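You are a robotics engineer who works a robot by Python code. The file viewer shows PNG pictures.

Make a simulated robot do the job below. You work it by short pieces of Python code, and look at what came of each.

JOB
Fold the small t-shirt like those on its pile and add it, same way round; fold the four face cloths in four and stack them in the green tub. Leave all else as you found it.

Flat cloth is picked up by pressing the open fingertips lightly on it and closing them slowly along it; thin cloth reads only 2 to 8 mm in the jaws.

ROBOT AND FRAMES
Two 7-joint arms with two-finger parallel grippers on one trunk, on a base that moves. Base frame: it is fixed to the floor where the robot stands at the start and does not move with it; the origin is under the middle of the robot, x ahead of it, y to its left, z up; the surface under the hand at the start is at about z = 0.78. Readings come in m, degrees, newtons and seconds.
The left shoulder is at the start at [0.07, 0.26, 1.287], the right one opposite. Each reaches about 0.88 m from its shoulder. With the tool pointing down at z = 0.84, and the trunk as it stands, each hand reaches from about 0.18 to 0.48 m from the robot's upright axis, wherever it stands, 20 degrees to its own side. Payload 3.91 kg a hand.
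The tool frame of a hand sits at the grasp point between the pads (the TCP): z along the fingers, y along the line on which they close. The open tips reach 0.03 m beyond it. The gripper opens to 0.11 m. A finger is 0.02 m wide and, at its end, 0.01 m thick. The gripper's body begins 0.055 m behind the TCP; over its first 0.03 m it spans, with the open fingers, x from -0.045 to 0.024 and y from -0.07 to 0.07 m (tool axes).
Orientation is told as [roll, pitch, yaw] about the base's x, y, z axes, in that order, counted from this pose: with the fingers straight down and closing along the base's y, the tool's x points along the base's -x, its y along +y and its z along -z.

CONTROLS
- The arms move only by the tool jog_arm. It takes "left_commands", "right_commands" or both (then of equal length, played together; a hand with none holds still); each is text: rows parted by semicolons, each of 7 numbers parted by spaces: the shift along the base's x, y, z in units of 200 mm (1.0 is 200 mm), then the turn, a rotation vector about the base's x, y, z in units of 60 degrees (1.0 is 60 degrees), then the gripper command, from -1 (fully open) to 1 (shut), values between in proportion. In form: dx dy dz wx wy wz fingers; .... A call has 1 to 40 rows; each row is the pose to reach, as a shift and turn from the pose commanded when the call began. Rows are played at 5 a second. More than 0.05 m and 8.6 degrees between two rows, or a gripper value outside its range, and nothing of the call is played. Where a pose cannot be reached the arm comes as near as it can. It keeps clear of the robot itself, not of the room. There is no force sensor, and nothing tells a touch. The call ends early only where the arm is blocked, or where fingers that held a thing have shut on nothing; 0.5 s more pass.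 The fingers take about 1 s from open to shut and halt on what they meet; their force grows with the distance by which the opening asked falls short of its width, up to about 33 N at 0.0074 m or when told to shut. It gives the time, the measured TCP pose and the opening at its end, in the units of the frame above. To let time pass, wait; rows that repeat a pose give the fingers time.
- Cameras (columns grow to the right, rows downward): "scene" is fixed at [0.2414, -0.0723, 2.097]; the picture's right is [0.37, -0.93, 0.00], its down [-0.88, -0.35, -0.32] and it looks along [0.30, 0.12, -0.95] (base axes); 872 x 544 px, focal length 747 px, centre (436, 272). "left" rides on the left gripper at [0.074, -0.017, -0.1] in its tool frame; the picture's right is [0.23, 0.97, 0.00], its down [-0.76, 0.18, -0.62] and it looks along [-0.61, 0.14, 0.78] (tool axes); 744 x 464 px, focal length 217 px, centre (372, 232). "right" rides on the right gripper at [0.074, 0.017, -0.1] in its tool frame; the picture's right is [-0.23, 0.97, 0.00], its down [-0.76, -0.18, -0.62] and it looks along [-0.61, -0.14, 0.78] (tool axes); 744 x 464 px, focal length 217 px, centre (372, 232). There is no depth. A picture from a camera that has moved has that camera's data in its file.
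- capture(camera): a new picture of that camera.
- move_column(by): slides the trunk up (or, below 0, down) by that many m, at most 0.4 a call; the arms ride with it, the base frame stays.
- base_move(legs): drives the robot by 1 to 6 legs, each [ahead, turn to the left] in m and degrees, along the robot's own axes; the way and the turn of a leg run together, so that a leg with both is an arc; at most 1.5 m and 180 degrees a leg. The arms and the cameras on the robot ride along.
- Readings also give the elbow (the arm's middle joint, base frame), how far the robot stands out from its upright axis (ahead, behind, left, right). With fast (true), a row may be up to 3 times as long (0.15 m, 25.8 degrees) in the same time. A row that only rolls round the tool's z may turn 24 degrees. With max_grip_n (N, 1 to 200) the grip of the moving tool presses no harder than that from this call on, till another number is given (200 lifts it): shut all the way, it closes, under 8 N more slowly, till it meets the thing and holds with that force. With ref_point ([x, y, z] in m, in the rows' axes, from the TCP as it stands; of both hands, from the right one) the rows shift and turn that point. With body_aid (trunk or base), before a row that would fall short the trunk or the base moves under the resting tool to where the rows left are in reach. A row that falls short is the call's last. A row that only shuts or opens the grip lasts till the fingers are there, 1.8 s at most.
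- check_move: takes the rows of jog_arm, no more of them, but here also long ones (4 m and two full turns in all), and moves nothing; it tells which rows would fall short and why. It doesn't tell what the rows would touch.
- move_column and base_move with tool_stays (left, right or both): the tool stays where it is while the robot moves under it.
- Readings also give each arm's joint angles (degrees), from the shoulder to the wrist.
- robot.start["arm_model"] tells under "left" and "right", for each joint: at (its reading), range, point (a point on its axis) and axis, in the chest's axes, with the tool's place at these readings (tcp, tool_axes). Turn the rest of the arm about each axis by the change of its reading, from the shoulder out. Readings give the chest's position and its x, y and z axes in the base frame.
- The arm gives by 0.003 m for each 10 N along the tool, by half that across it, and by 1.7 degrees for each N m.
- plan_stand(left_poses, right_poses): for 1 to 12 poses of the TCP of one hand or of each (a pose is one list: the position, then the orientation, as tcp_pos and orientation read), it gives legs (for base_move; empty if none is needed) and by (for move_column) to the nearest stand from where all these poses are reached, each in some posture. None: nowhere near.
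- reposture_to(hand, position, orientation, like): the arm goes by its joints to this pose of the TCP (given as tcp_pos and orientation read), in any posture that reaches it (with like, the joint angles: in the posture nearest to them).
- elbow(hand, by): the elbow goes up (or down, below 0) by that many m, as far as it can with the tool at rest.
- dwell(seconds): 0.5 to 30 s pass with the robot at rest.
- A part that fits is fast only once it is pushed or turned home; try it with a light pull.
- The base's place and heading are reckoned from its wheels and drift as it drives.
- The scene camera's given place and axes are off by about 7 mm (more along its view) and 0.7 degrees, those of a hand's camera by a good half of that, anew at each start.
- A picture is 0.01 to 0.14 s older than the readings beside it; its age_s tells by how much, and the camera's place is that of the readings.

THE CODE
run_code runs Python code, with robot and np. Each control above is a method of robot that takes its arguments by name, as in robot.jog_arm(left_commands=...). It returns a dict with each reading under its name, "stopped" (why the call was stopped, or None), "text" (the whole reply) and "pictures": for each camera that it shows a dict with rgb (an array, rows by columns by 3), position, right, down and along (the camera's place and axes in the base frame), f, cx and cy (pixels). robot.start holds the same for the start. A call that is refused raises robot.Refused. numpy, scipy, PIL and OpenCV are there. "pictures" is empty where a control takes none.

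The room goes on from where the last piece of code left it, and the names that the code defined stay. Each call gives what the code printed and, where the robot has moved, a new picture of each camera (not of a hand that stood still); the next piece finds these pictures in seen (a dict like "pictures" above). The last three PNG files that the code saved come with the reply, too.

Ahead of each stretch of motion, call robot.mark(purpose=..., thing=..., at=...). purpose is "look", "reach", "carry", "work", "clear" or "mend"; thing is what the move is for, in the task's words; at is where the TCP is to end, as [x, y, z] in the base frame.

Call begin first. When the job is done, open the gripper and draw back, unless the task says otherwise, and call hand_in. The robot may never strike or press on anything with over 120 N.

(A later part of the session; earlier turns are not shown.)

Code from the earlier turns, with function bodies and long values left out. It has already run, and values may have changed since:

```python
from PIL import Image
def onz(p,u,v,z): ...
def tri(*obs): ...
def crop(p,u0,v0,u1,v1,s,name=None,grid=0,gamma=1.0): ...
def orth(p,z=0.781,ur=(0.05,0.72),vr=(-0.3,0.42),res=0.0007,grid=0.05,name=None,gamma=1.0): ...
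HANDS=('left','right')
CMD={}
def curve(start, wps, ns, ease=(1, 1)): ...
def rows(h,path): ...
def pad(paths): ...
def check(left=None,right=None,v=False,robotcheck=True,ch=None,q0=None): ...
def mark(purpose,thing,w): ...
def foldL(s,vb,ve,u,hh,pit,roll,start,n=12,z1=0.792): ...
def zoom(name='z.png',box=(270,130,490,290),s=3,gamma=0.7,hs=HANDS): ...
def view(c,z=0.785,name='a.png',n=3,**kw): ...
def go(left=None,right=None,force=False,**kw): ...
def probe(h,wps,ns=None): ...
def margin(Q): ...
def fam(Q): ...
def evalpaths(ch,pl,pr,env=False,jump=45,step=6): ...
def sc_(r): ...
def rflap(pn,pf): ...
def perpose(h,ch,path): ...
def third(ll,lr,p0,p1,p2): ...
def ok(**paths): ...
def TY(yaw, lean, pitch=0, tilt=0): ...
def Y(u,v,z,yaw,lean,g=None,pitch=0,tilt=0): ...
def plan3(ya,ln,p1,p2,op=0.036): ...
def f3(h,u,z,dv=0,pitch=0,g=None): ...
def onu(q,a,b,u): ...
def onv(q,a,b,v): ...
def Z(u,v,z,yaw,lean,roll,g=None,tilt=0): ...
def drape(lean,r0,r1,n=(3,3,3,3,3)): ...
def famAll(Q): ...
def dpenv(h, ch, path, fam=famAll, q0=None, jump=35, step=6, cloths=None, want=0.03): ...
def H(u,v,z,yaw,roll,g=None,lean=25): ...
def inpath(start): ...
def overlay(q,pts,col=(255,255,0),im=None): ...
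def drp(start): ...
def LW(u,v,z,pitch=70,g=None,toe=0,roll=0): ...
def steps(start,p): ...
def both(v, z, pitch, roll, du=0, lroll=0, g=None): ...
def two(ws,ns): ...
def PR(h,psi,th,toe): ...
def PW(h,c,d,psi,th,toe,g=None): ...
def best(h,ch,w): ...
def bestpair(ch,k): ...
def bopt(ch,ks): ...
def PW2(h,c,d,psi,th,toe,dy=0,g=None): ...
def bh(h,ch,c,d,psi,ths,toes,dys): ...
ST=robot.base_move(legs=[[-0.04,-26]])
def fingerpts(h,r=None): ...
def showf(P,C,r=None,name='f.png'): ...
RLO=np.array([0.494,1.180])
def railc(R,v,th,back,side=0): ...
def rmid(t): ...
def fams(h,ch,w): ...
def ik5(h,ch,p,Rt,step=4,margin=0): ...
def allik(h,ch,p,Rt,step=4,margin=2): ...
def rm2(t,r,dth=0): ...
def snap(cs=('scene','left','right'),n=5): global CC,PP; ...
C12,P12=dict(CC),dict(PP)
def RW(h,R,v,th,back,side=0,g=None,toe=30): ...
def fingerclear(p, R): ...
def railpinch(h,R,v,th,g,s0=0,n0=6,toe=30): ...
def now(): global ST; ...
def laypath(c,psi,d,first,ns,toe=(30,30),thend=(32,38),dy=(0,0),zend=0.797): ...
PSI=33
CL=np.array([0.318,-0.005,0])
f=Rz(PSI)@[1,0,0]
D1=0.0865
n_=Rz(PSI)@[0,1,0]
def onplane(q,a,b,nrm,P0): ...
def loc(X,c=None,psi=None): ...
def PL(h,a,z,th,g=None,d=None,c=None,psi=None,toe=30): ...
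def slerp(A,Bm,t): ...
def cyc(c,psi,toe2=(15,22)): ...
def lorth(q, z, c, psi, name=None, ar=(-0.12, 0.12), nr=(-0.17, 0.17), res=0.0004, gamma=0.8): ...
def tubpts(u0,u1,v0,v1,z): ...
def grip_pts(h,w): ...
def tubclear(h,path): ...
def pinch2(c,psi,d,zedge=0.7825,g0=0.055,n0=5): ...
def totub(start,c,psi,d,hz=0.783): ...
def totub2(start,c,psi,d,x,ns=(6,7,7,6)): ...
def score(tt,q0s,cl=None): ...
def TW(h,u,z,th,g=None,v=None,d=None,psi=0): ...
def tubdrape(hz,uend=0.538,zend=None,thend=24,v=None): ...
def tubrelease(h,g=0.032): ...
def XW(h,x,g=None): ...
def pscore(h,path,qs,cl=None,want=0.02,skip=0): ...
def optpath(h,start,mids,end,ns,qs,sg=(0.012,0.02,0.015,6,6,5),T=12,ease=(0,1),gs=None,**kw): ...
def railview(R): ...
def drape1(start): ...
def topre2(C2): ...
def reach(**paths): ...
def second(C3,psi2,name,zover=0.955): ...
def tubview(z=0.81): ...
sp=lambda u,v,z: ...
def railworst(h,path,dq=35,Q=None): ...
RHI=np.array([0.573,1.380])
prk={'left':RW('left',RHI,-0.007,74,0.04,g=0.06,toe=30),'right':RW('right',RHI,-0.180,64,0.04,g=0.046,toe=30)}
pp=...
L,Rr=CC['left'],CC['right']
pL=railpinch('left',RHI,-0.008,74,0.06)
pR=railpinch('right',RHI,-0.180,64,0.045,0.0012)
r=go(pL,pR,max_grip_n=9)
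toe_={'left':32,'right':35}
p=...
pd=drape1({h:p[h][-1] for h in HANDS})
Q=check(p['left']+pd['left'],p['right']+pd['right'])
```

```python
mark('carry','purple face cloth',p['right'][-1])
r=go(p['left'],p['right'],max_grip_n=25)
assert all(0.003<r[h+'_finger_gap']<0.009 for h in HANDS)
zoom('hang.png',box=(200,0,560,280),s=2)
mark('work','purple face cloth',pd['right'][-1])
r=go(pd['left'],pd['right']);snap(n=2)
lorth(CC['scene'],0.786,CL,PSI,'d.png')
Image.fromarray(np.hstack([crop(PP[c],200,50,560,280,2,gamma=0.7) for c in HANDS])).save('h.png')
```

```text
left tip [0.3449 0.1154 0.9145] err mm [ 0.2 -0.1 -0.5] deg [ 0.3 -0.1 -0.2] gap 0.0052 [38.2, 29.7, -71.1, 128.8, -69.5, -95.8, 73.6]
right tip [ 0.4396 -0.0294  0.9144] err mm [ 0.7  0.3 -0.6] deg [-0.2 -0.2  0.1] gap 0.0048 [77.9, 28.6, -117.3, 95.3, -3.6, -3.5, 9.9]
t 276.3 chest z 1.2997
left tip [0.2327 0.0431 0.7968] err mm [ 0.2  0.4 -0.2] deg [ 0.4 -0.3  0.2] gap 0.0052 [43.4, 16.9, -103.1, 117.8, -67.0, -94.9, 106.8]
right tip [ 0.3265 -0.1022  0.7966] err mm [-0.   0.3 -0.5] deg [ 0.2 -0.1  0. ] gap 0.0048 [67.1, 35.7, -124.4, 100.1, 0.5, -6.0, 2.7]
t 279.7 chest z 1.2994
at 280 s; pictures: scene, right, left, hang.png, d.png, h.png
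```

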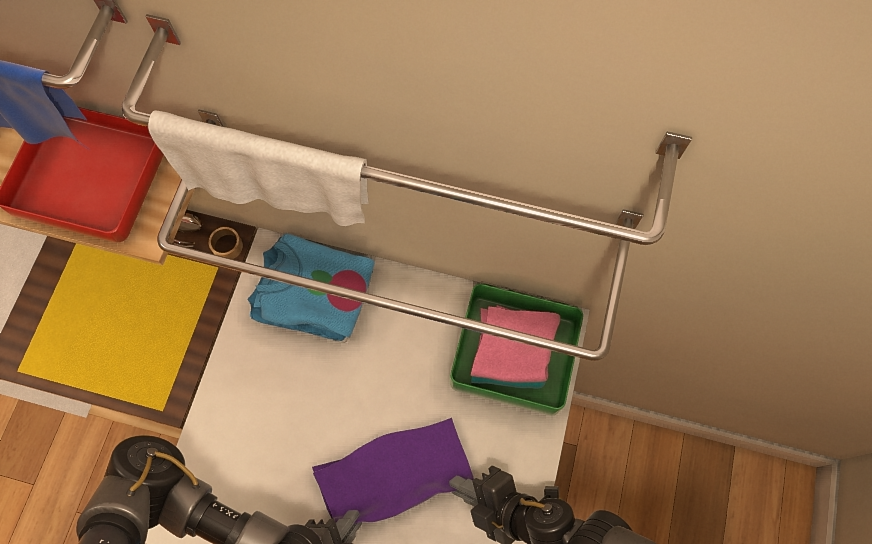

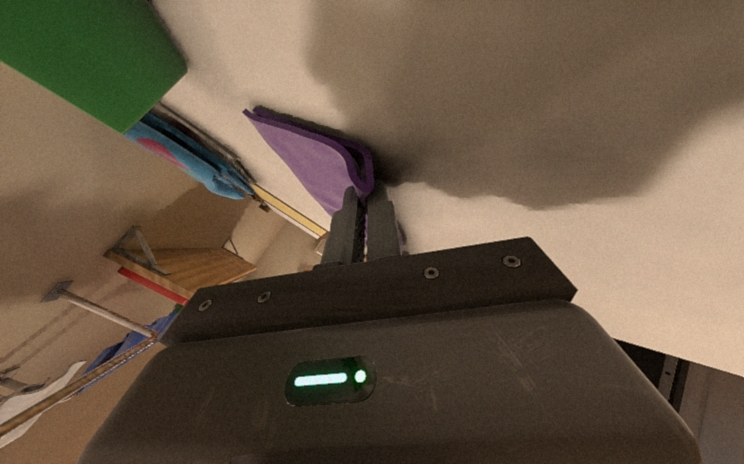

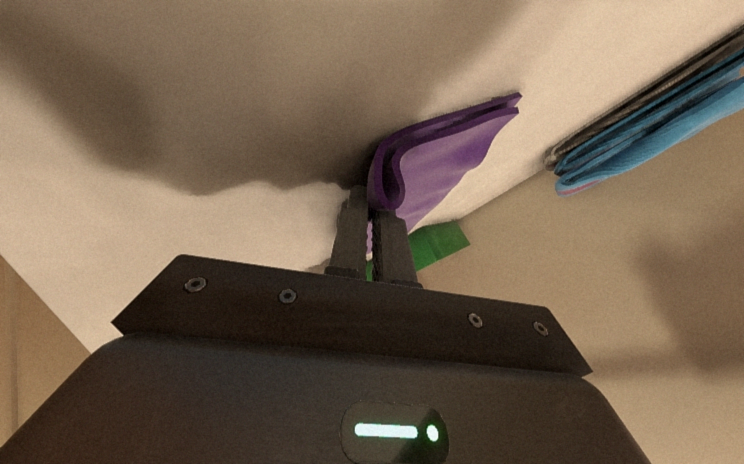

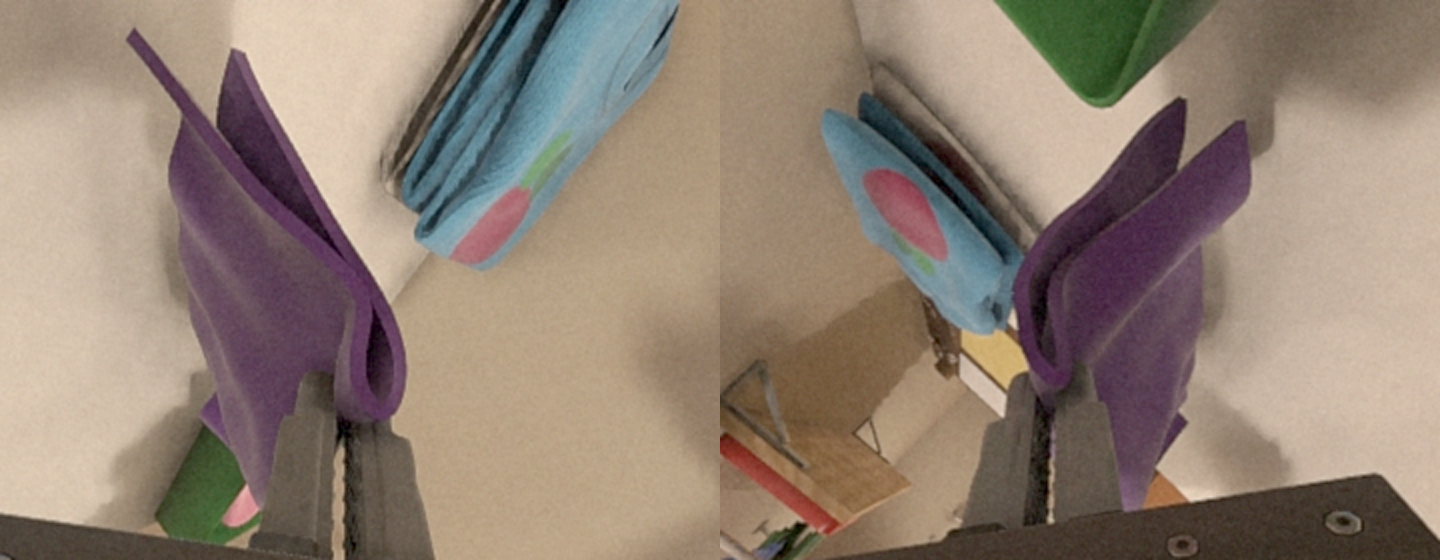

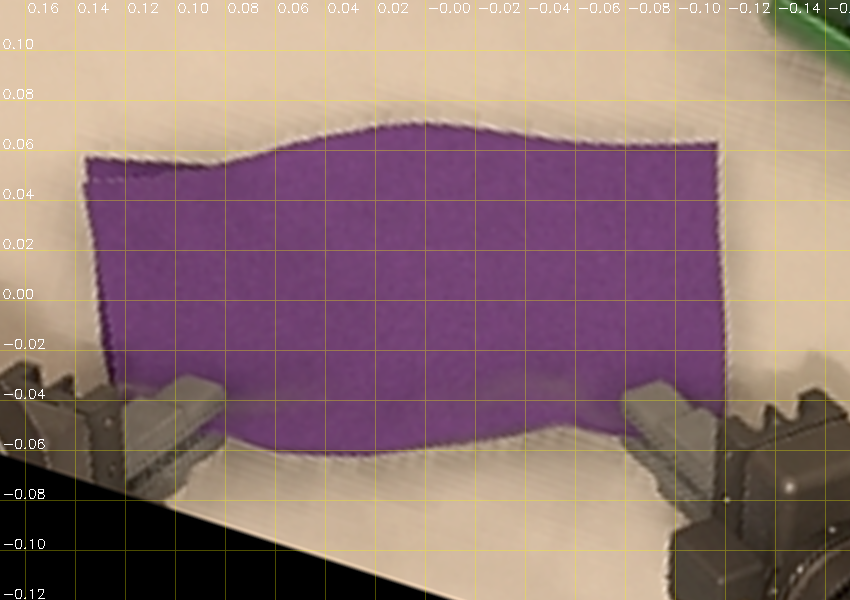

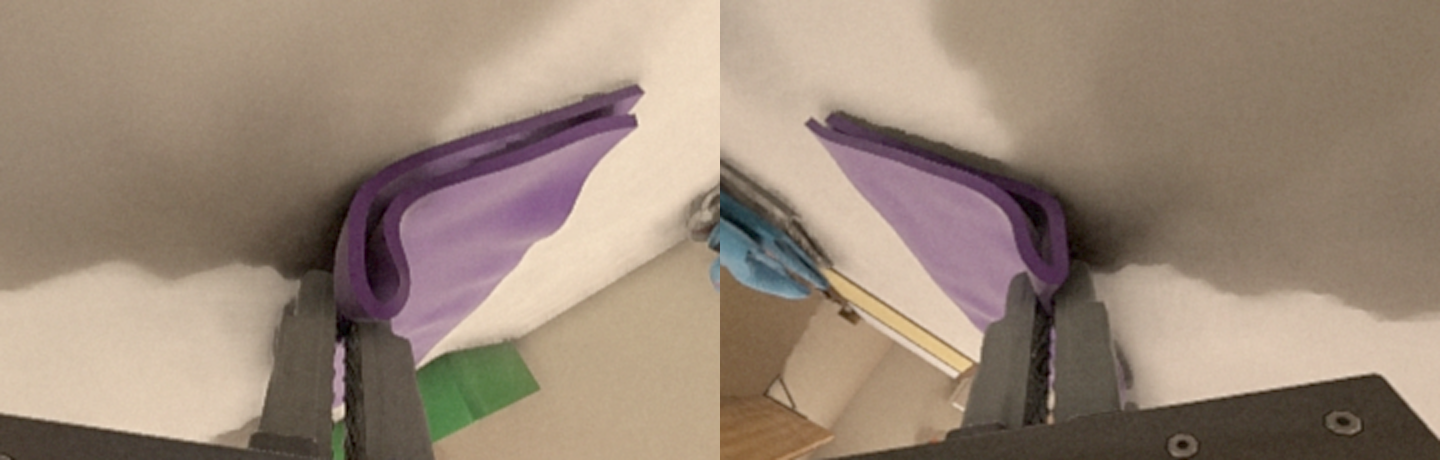

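```python
D2=0.0445
C2=CL+n_*0.006-f*0.0015
t2=topre2(C2);Q=check(t2['left'],t2['right'])
mark('reach','purple face cloth',t2['right'][-1])
r=go(t2['left'],t2['right']);snap(n=3)
for c in CC: lorth(CC[c],0.786,C2,PSI,c+'_o.png',gamma=0.65)
```

```text
left 24 rows, step 0.013 6.7 margin 14 env (0.044, 'table', 'body', 0) end [  86.    3. -128.   80.  -46.   18.   23.]
right 24 rows, step 0.009 7.2 margin 15 env (0.035, 'table', 'body', 0) end [  70.    6. -109.  111.  -68.  -47.  157.]
arms (0.064, 'finger', 'finger', 18)
every row is in reach
left tip [0.3511 0.0242 0.8276] err mm [ 0.2  0.7 -0.3] deg [ 0.  -0.2 -0.3] gap 0.0554 [73.7, 8.0, -100.7, 74.0, -70.7, 3.6, 8.3]
right tip [ 0.2768 -0.0245  0.8281] err mm [0.6 0.6 0.1] deg [-0.2 -0.2  0.1] gap 0.055 [70.1, 5.9, -109.4, 111.2, -68.0, -46.9, 157.0]
t 285.2 chest z 1.2997
at 285 s; pictures: scene, right, left, scene_o.png, left_o.png, right_o.png
```

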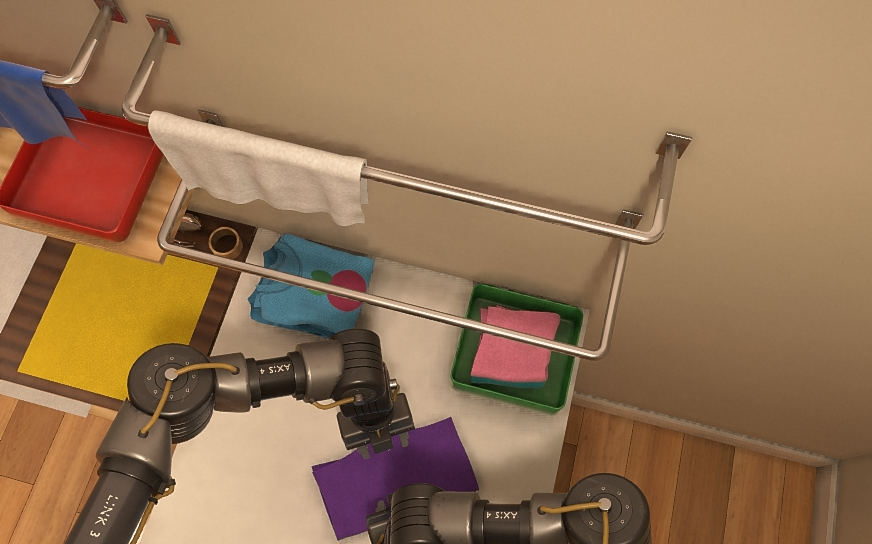

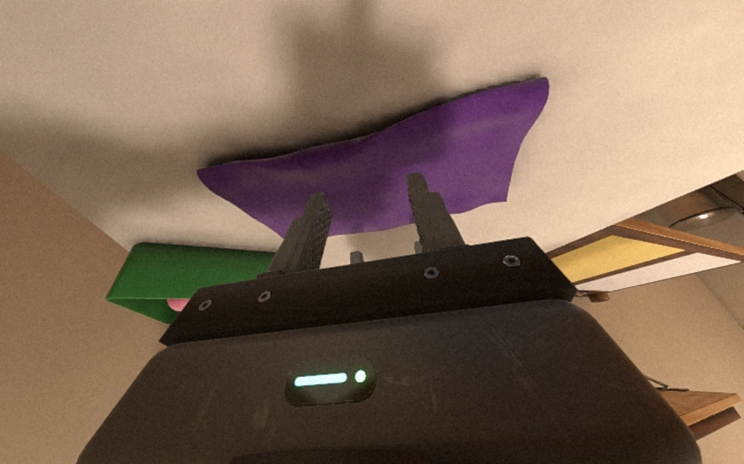

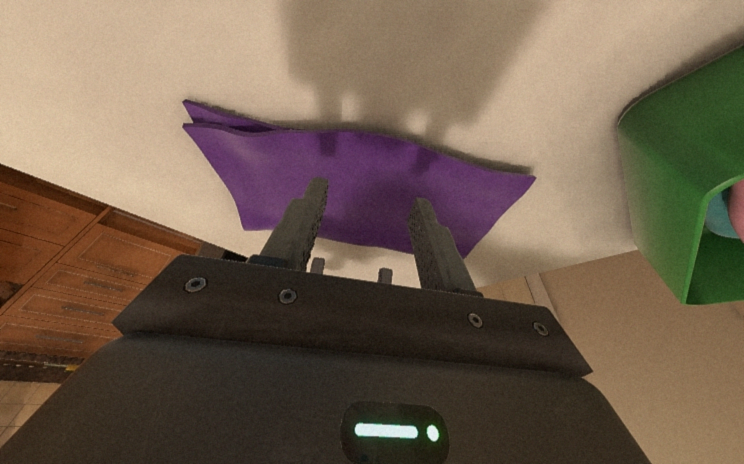

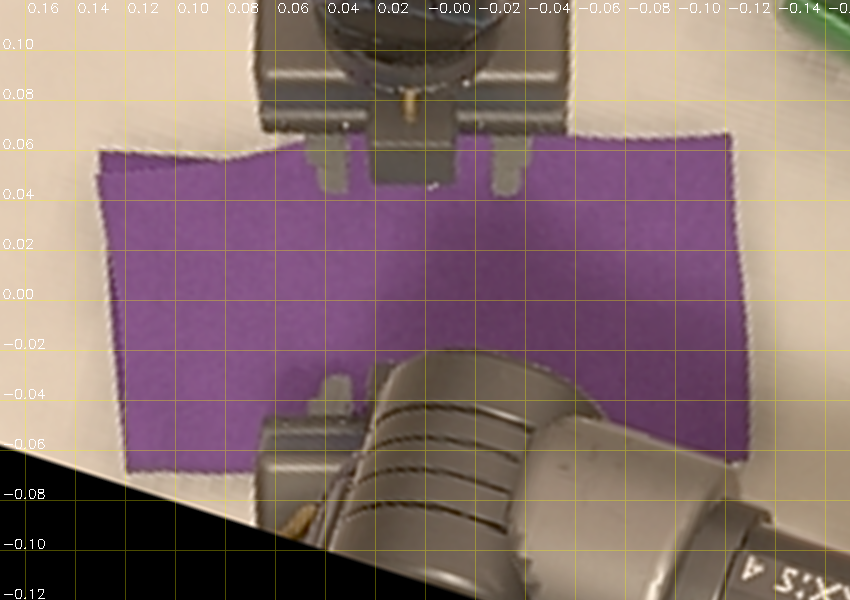

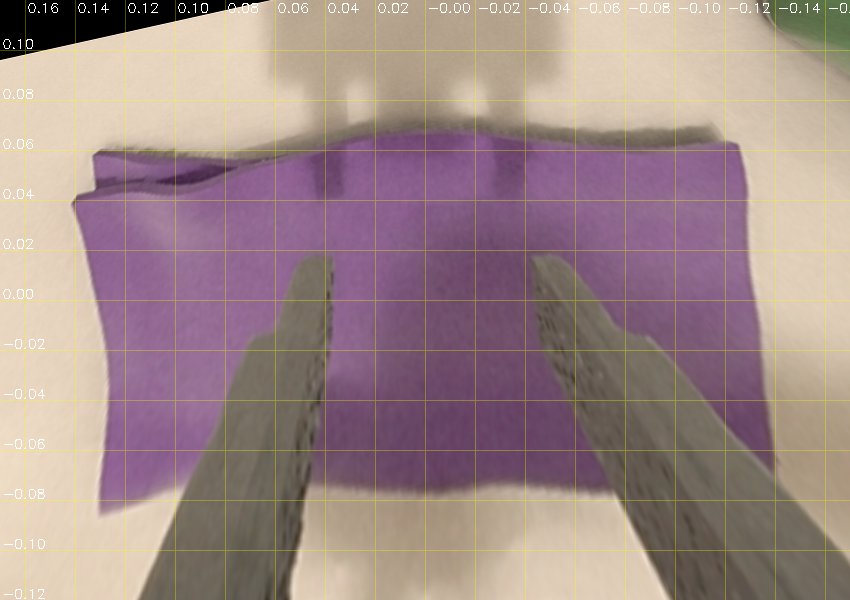

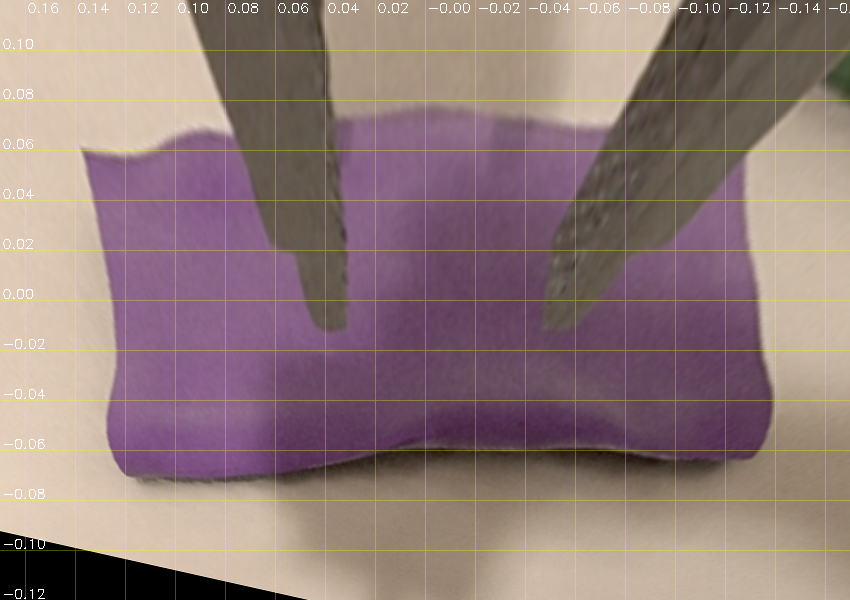

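```python
TV=-0.150
second(C2-f*0.0005,PSI-90+3.5,'purple face cloth',0.968)
```

```text
left 42 rows, step 0.023 4.3 margin 18 env (0.022, 'railLo', 'j5', 41) end [  84.   -3. -118.   70.  -23.  -42.   52.]
right 42 rows, step 0.029 4.3 margin 15 env (0.048, 'brLo-0.25', 'j6', 41) end [  87.   34. -126.   90.    5.  -27.   28.]
arms (0.07, 'finger', 'finger', 17)
left tip [0.3487 0.0252 0.7889] err mm [-0.1 -0.3  2.6] deg [ 0.2  0.1 -0.1] gap 0.0093 [69.6, 7.2, -101.8, 68.8, -67.3, 2.2, 7.4]
right tip [ 0.278  -0.0269  0.7895] err mm [0.5 0.6 2.2] deg [ 0.2 -0.2 -0.1] gap 0.0093 [66.1, 8.9, -112.0, 106.2, -55.4, -48.2, 140.2]
t 290.2 chest z 1.3002
left tip [ 0.6025 -0.1056  0.9671] err mm [ 0.7 -0.  -0.7] deg [-0.   0.5 -0.3] gap 0.0086 [73.3, 1.8, -97.9, 69.8, -20.2, -47.4, 27.6]
right tip [ 0.6025 -0.1938  0.9671] err mm [ 0.6  0.7 -0.7] deg [0.  0.3 0.1] gap 0.0077 [80.4, 36.7, -113.4, 89.7, -1.3, -26.7, 21.1]
t 296.3 chest z 1.2999
at 297 s; pictures: scene, right, left, pinch.png, left.png, right.png
```

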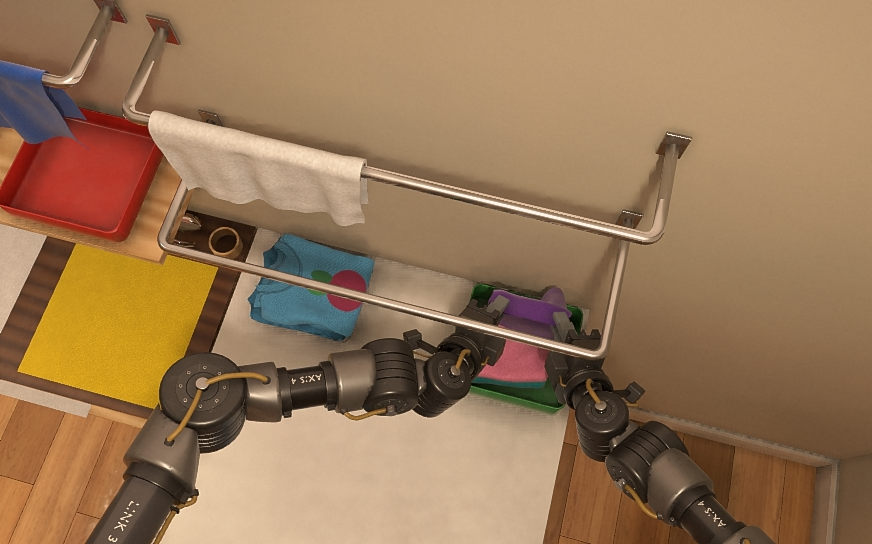

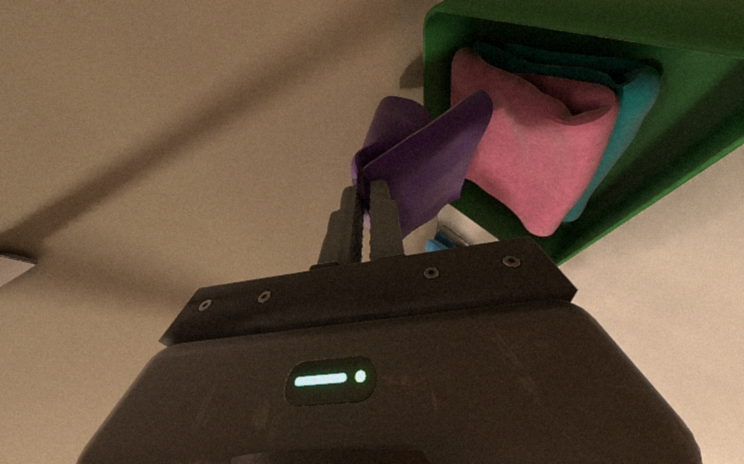

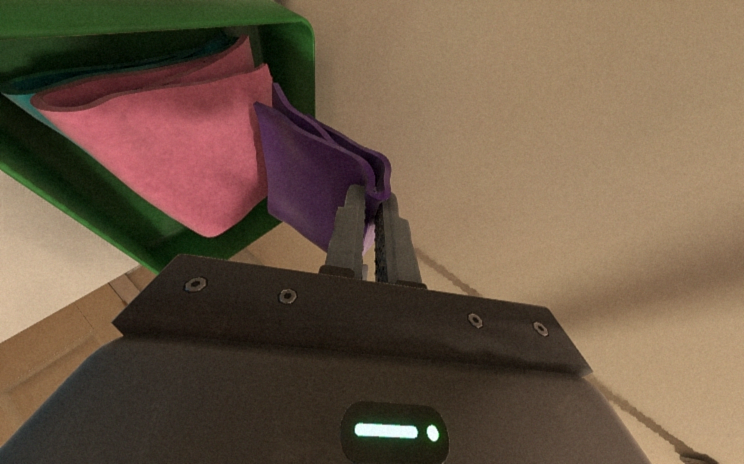

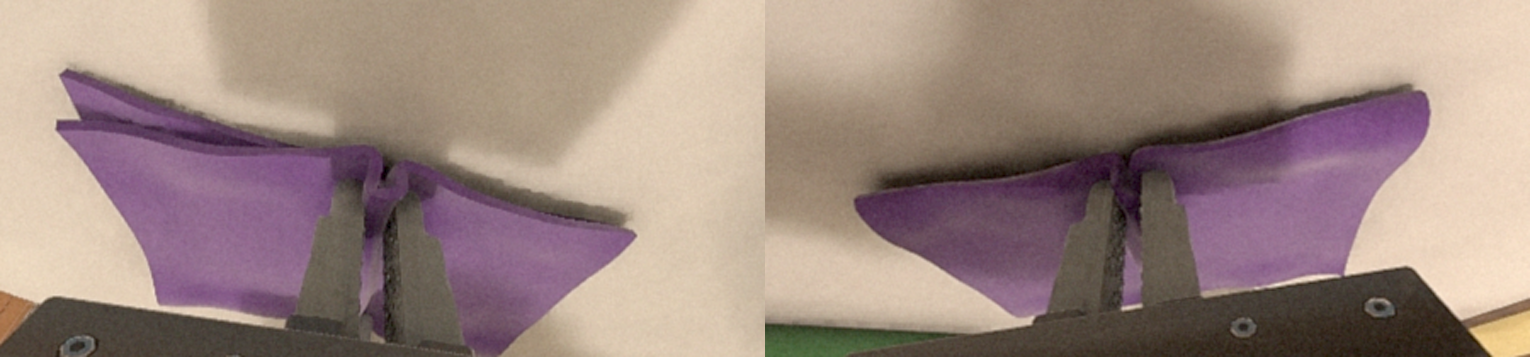

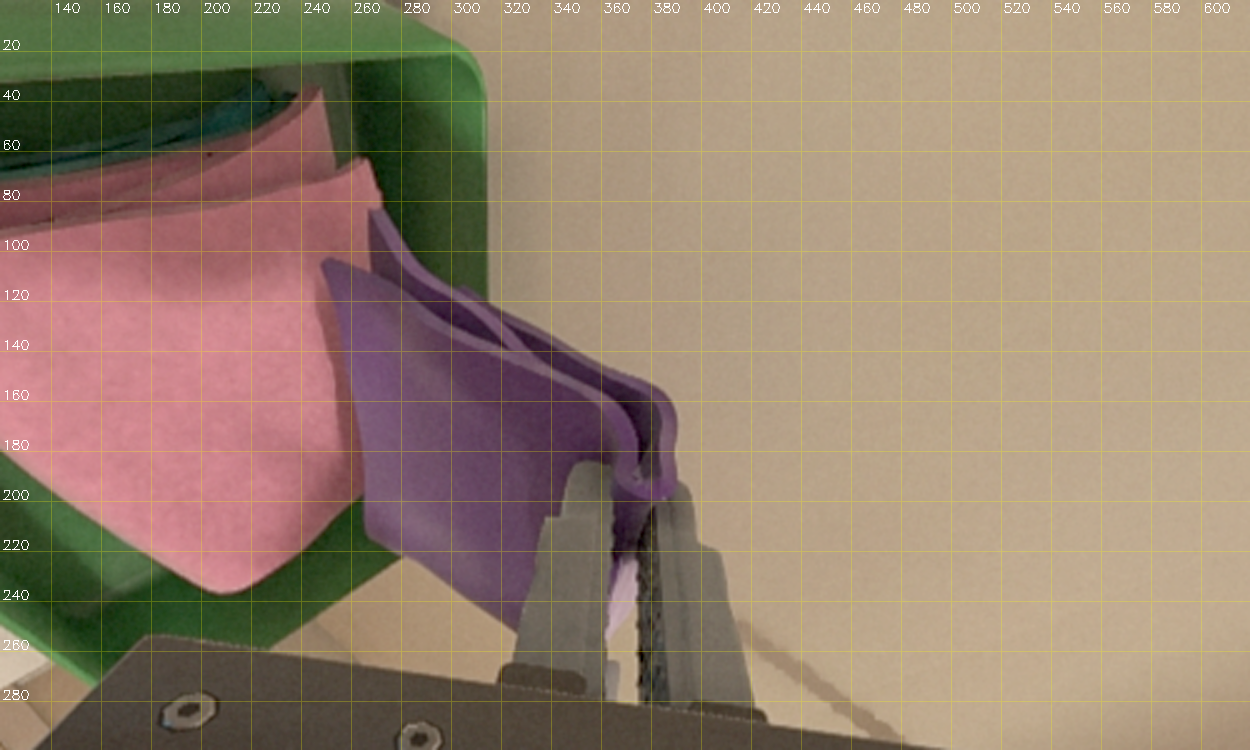

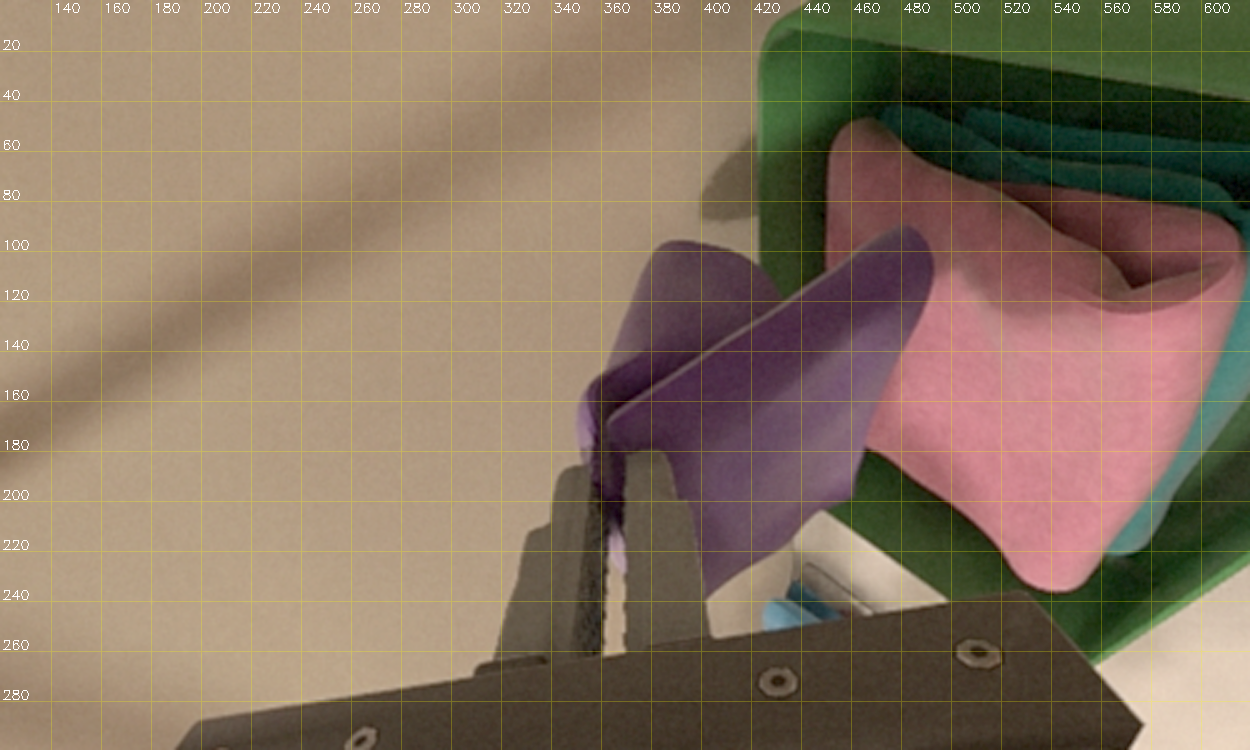

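```python
L,Rr,Sc=CC['left'],CC['right'],CC['scene']
print('far corner',tri((Rr,388,97),(Sc,555,287)),'near right',tri((L,266,212),(Rr,492,105)),'near left',tri((L,250,103),(Rr,460,198)))
print('pink far right',tri((Rr,460,50),sp(0.652,-0.205,0.82)),'pink top corner',tri((L,264,63),sp(0.637,-0.084,0.82)),'arch',tri((Rr,575,124),(L,208,236)))
def tubdrape2(hz,ufw=0.628,uend=0.535,zend=None,thend=36,psi=5,th0=52):
    zend=hz+0.03 if zend is None else zend
    return {h:curve(CMD[h],[TW(h,ufw-0.002,hz+0.124,th0+2),TW(h,ufw,hz+0.102,th0),TW(h,ufw-0.024,hz+0.091,th0,psi=psi*0.3),TW(h,0.568,hz+0.064,46,psi=psi*0.7),TW(h,uend,zend,thend,psi=psi)],[5,4,3,4,6]) for h in HANDS}
td=tubdrape2(0.826)
Q=check(td['left'],td['right'])
for h in HANDS: print(tubclear(h,td[h]).min(),railworst(h,td[h],Q=Q[h]).min())
```

```text
far corner (array([ 0.6833, -0.188 ,  0.8797]), [0.002, 0.002]) near right (array([ 0.5884, -0.2031,  0.8583]), [0.0036, 0.0036]) near left (array([ 0.5966, -0.0902,  0.8593]), [0.0025, 0.0025])
pink far right (array([ 0.6542, -0.2064,  0.819 ]), [0.0022, 0.0022]) pink top corner (array([ 0.6361, -0.0844,  0.8211]), [0.0006, 0.0006]) arch (array([ 0.5362, -0.2022,  0.8476]), [0.0068, 0.0068])
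left 22 rows, step 0.012 2.2 margin 20 env (0.036, 'railLo', 'j5', 2) end [ 45.  -3. -58.  66. -23. -59.  -6.]
right 22 rows, step 0.011 2.2 margin 21 env (0.042, 'tub', 'body', 20) end [  82.   31. -126.   84.   -8.  -11.   36.]
arms (0.073, 'finger', 'finger', 0)
every row is in reach
0.013 0.016
0.021 0.026
at 298 s; pictures: scene
```

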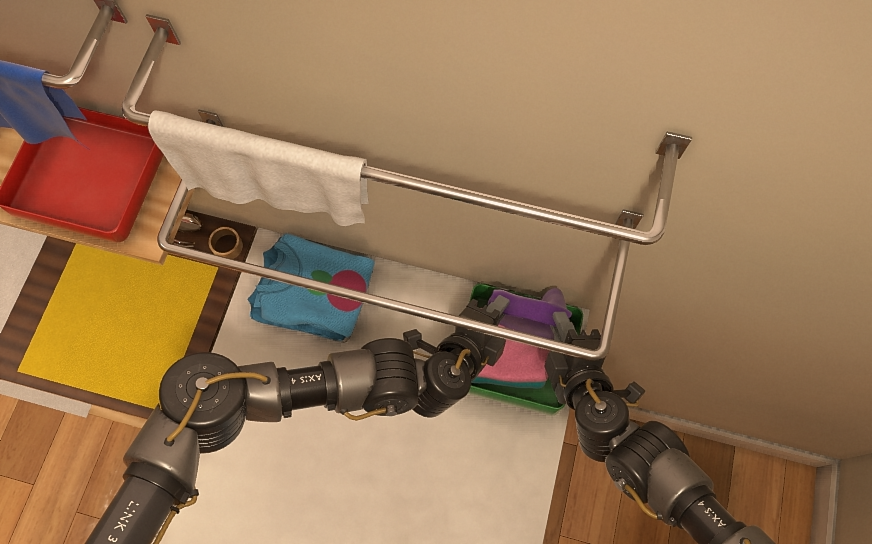

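```python
td=tubdrape2(0.822,zend=0.855)
mark('carry','purple face cloth',td['right'][-1])
r=go(td['left'],td['right']);snap(n=3);tubview(0.835)
```

```text
left tip [ 0.532  -0.1061  0.8544] err mm [ 0.8 -0.3 -0.6] deg [-0.3 -0.1 -0.1] gap 0.0085 [62.9, -1.5, -88.0, 63.1, -37.0, -44.4, 36.4]
right tip [ 0.5393 -0.1941  0.8546] err mm [ 0.4  0.2 -0.5] deg [ 0.  -0.2  0.1] gap 0.0075 [76.8, 33.7, -116.3, 83.1, -13.4, -12.1, 30.2]
t 302.4 chest z 1.3
at 303 s; pictures: scene, right, left, h.png, t1.png
```

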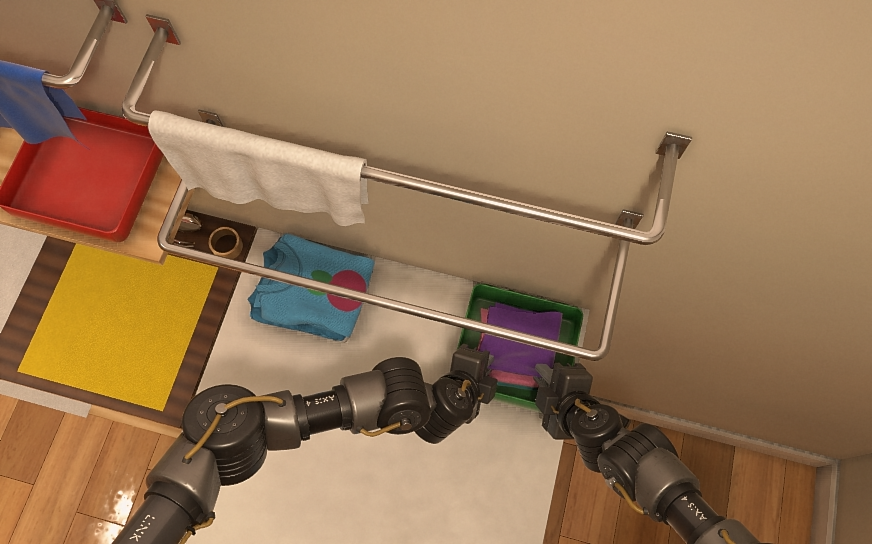

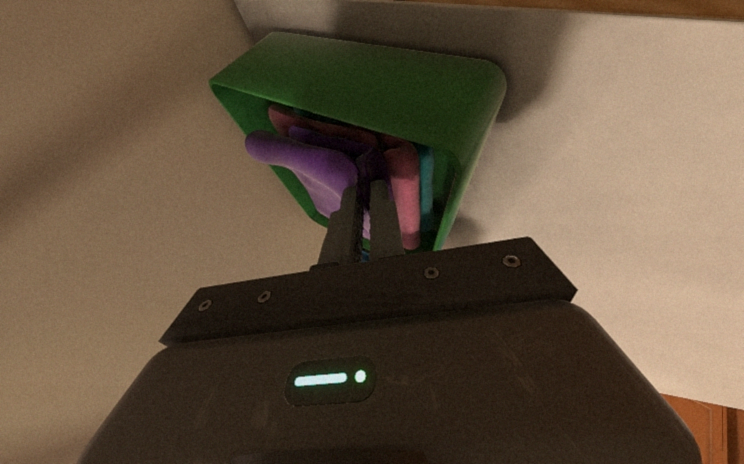

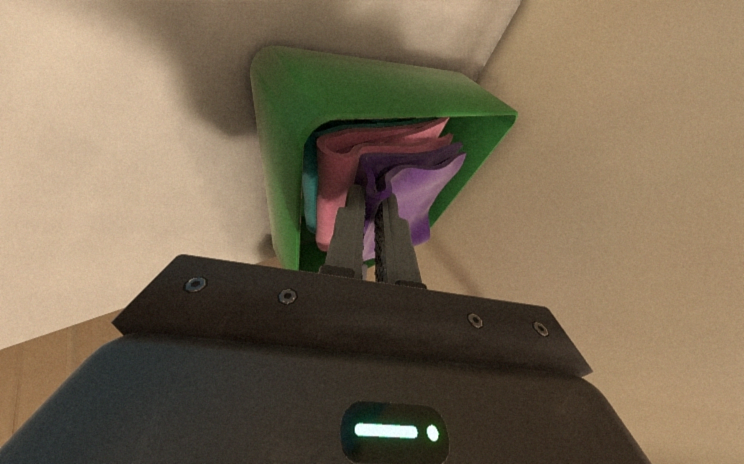

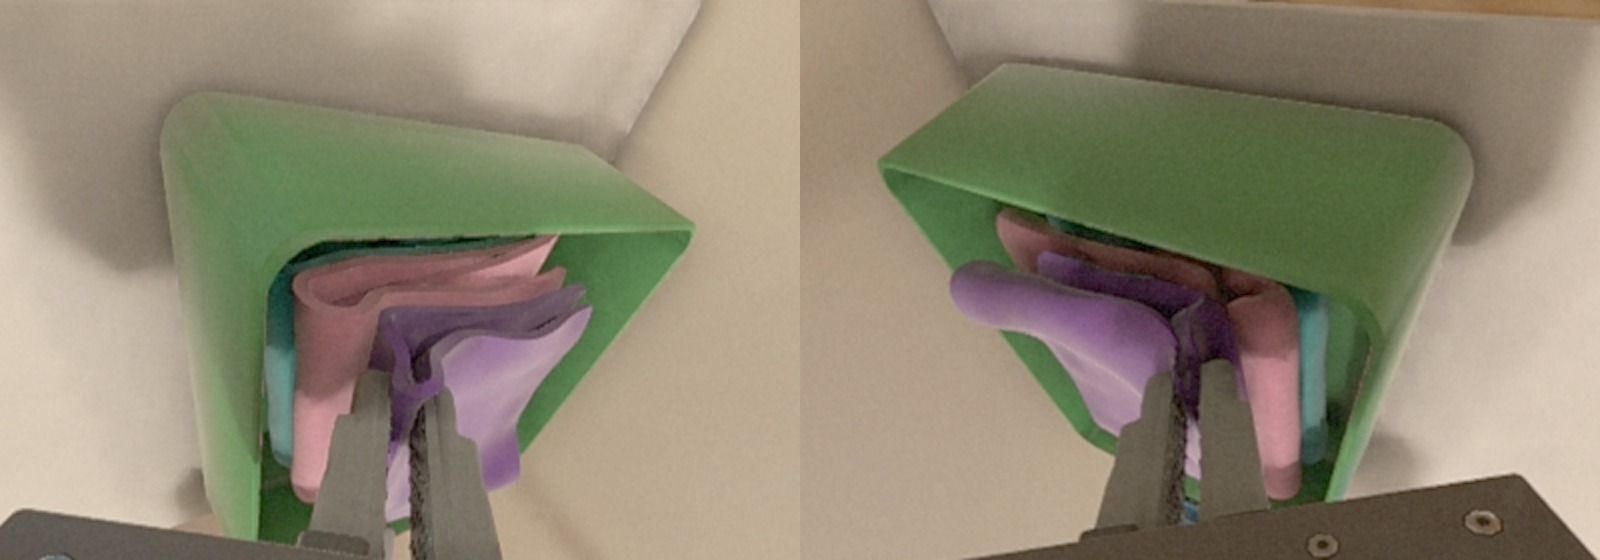

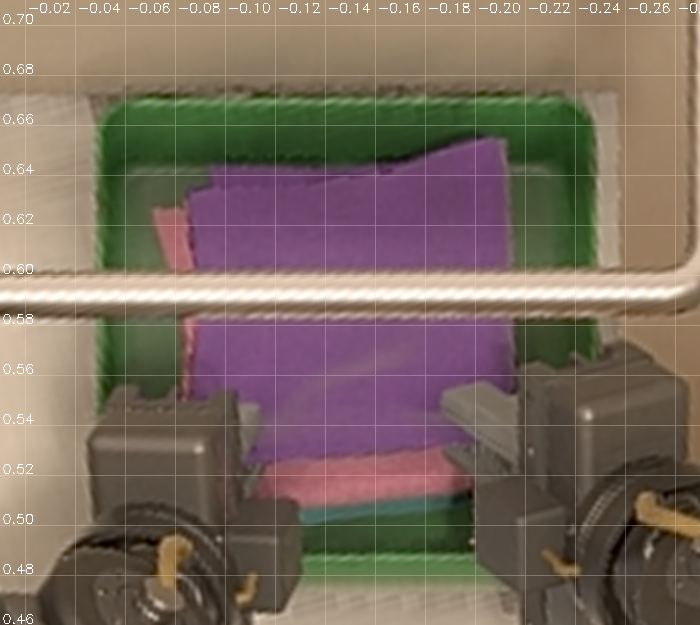

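```python
rl={h:tubrelease(h) for h in HANDS}
up={'left':curve(rl['left'][-1],[XW('left',(0.495,-0.075,0.935,2,50,21))],[4],(0,1)),'right':curve(rl['right'][-1],[XW('right',(0.497,-0.183,0.935,2,50,25))],[4],(0,1))}
print([tubclear(h,rl[h]+up[h]).min() for h in HANDS])
mark('clear','purple face cloth',up['right'][-1])
r=go(rl['left']+up['left'],rl['right']+up['right']);snap(n=4);tubview(0.835)
```

```text
[np.float64(0.013), np.float64(0.02)]
left tip [ 0.495  -0.0742  0.9344] err mm [ 0.1  0.7 -0.4] deg [0.1 0.4 0.2] gap 0.0317 [67.8, 12.0, -96.1, 93.9, -25.7, -57.8, 34.9]
right tip [ 0.4969 -0.1831  0.9354] err mm [-0.1 -0.2  0.4] deg [-0.  -0.1  0.1] gap 0.0316 [77.8, 43.3, -115.8, 106.1, -0.4, -31.4, 19.5]
t 305.1 chest z 1.3008
at 305 s; pictures: scene, right, left, h.png, t1.png
```

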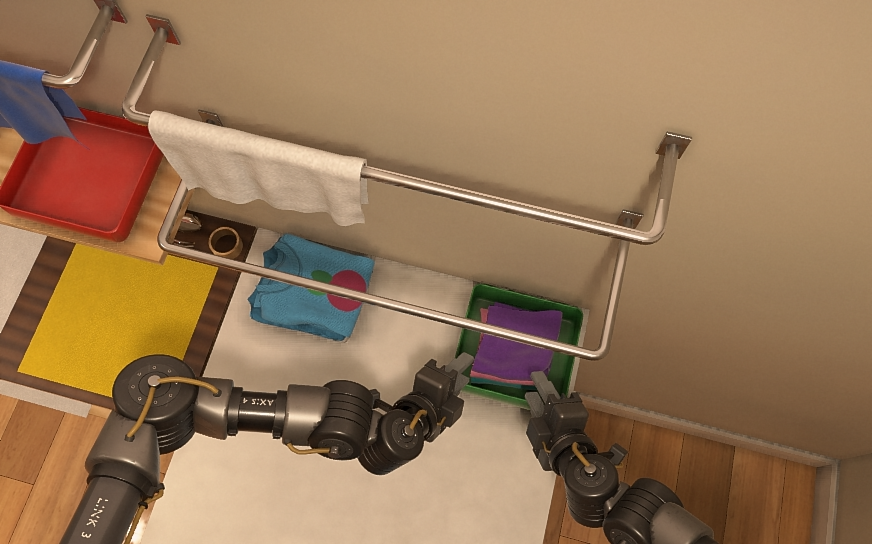

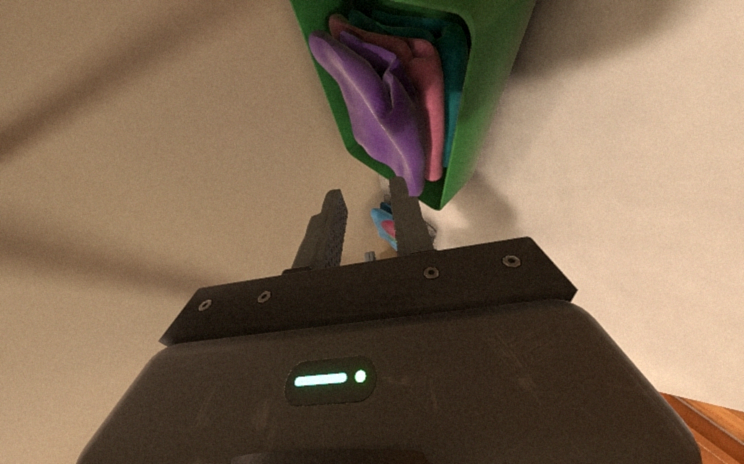

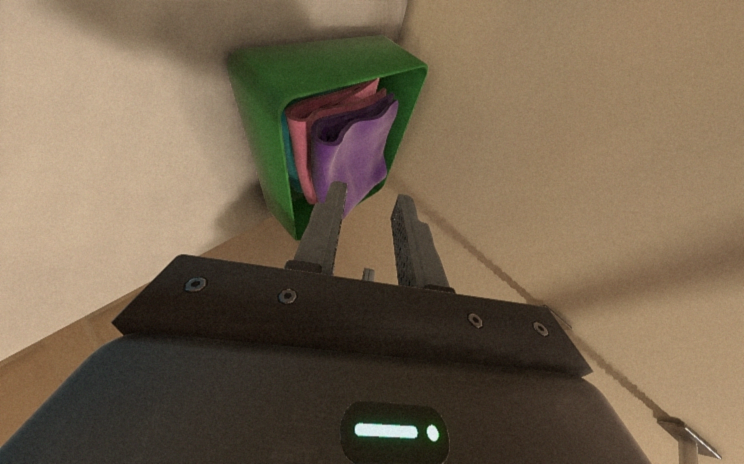

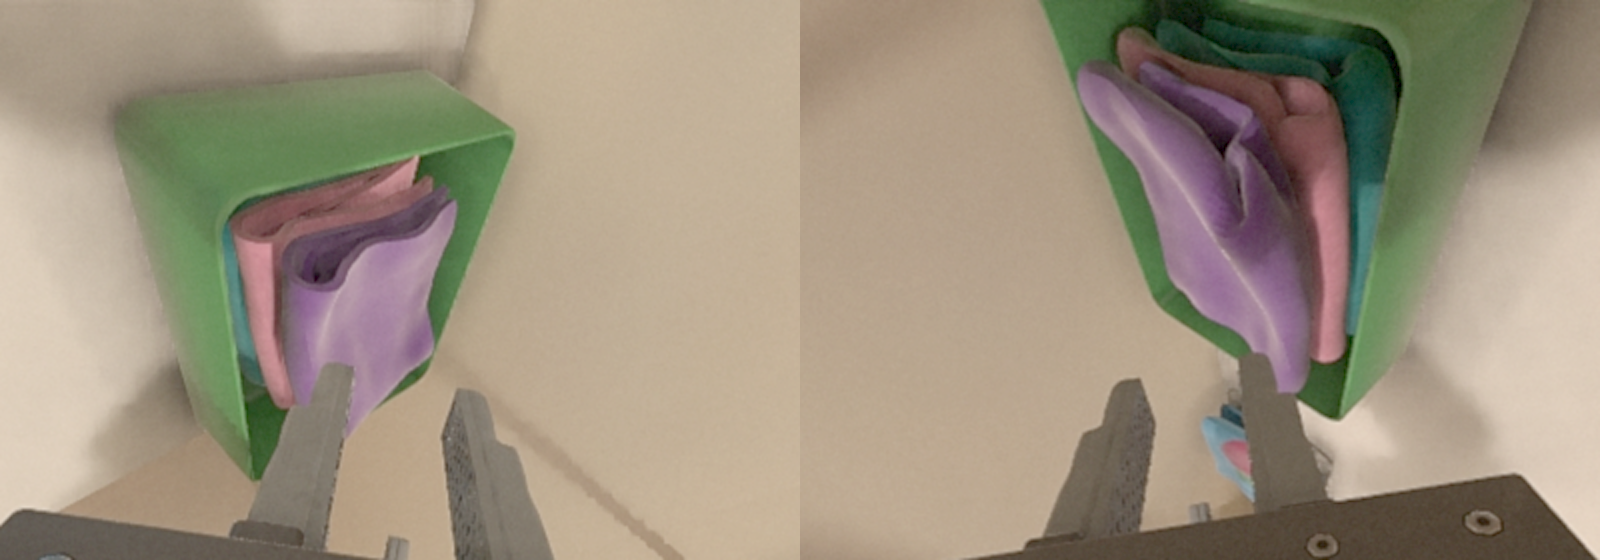

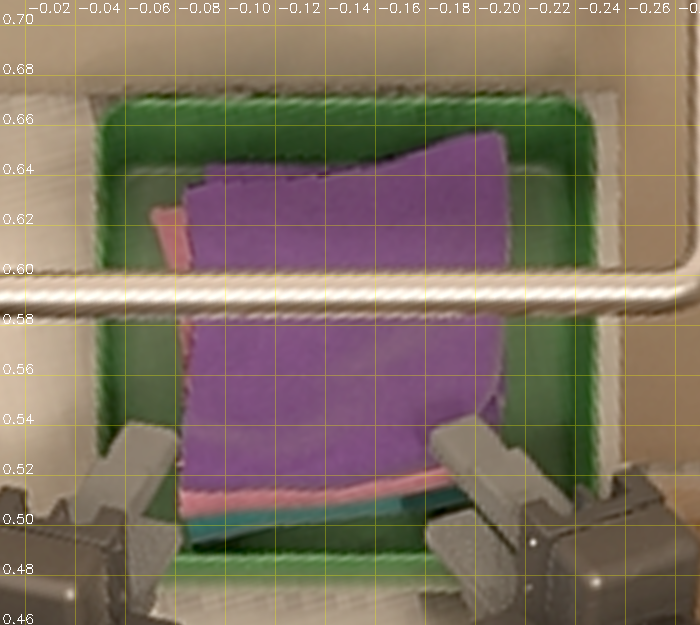

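```python
Sc=CC['scene']
for px in ((68,80),(45,76),(106,12),(162,30),(133,112)):
    print(px,onz(Sc,*px,1.38).round(3),onu(Sc,*px,0.573).round(3),onu(Sc,*px,0.688).round(3))
print('blue low',onu(Sc,72,137,0.54),onu(Sc,35,143,0.54))
prk={'left':RW('left',RHI,0.286,84,0.04,g=0.068,toe=30),'right':RW('right',RHI,0.115,62,0.04,g=0.042,toe=30)}
X=grip_pts('left',RW('left',RHI,0.286,84,-0.004,g=0.068,toe=30));X=X[X[:,1]>0.37];print('left hand beyond v 0.37: umax',X[:,0].max(),'vmax',X[:,1].max())
pp={}
pp['left'],mL=optpath('left',CMD['left'],[(0.446,0.09,1.04,0,60,30),(0.444,0.21,1.18,0,68,33),(0.472,0.275,1.32,0,78,31)],prk['left'],[9,6,6,7],ST['left_joint angles'],want=0.02,ease=(1,1),T=12)
pp['right'],mR=optpath('right',CMD['right'],[(0.446,-0.06,1.04,0,56,30),(0.444,0.05,1.18,0,60,32),(0.472,0.105,1.32,0,62,31)],prk['right'],[9,6,6,7],ST['right_joint angles'],want=0.02,ease=(1,1),T=12)
Q=check(pp['left'],pp['right'])
print([min(np.hypot(grip_pts(h,w)[:,0]-RLO[0],grip_pts(h,w)[:,2]-RLO[1]).min() for w in pp[h]).round(3) for h in HANDS])
```

```text
(68, 80) [0.596 0.43  1.38 ] [0.573 0.397 1.425] [0.688 0.564 1.198]
(45, 76) [0.594 0.457 1.38 ] [0.573 0.425 1.421] [0.688 0.602 1.193]
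(106, 12) [0.693 0.426 1.38 ] [0.573 0.29  1.567] [0.688 0.421 1.388]
(162, 30) [0.686 0.354 1.38 ] [0.573 0.241 1.559] [0.688 0.355 1.377]
(133, 112) [0.576 0.343 1.38 ] [0.573 0.339 1.387] [0.688 0.487 1.146]
blue low [0.54   0.4125 1.3549] [0.54   0.4835 1.3089]
left hand beyond v 0.37: umax 0.520680454932532 vmax 0.44740638795573723
left first 12 (9, 12, (0.018, 'white', 'finger'))
left best 2 (9, 16, (0.018, 'white', 'finger')) [[0.446, 0.09, 1.04, 0.0, 61.27, 30.0], [0.444, 0.218, 1.18, -4.876, 66.737, 38.247], [0.472, 0.275, 1.32, 0.0, 78.0, 31.0]] [ 132.   66. -123.  112.   -8.   -9.   21.]
right first 9 (10, 20, (0.012, 'white', 'finger'))
right best 6 (11, 19, (0.014, 'white', 'finger')) [[0.446, -0.06, 1.04, 0.0, 57.669, 30.0], [0.446, 0.05, 1.18, 0.0, 60.0, 32.0], [0.455, 0.105, 1.31, 0.0, 65.085, 30.692]] [ 140.   -3. -122.   85.  -28.   -8.   85.]
left 28 rows, step 0.035 3.6 margin 17 env (0.015, 'white', 'finger', 27) end [107.  69. -88. 112. -22. -10.  17.]
right 28 rows, step 0.032 1.3 margin 20 env (0.01, 'white', 'finger', 27) end [ 140.   -3. -122.   86.  -28.   -8.   85.]
arms (0.094, 'finger', 'finger', 0)
every row is in reach
[np.float64(0.033), np.float64(0.03)]
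at 305 s; pictures: scene
```

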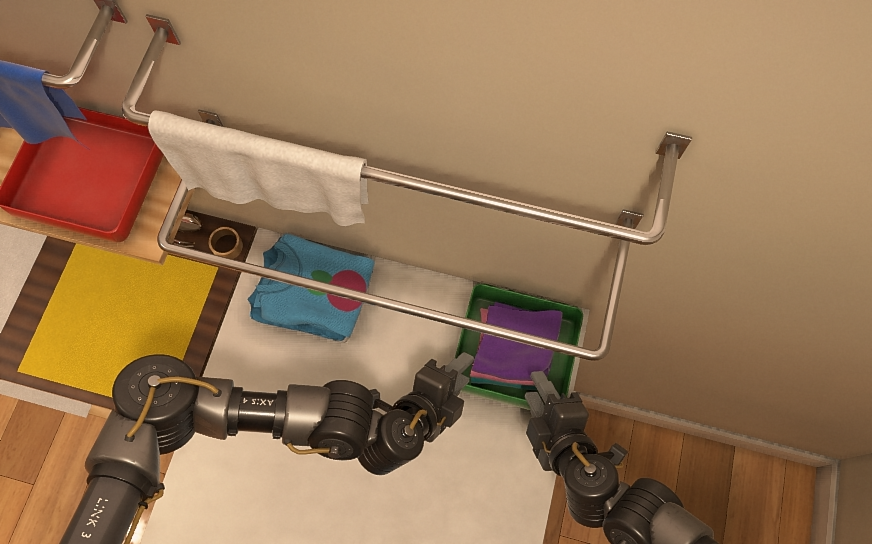

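```python
mark('reach','white face cloth',prk['right'])
r=go(pp['left'],pp['right']);snap(n=4);railview(RHI)
orth(CC['scene'],0.835,(0.46,0.71),(-0.29,-0.01),0.0004,grid=0.02,name='t1.png',gamma=0.7);
```

```text
left tip [0.5335 0.2866 1.3841] err mm [ 0.3  0.6 -0.1] deg [-0.1  0.1 -0.1] gap 0.0677 [111.9, 68.8, -94.6, 111.7, -19.6, -9.5, 17.3]
right tip [0.5378 0.1156 1.3987] err mm [ 0.1  0.6 -0.2] deg [-0.1 -0.3  0.1] gap 0.0406 [121.9, 2.2, -90.8, 82.3, -51.9, -20.0, 64.7]
t 311.2 chest z 1.3006
at 311 s; pictures: scene, right, left, rail.png, t1.png
```

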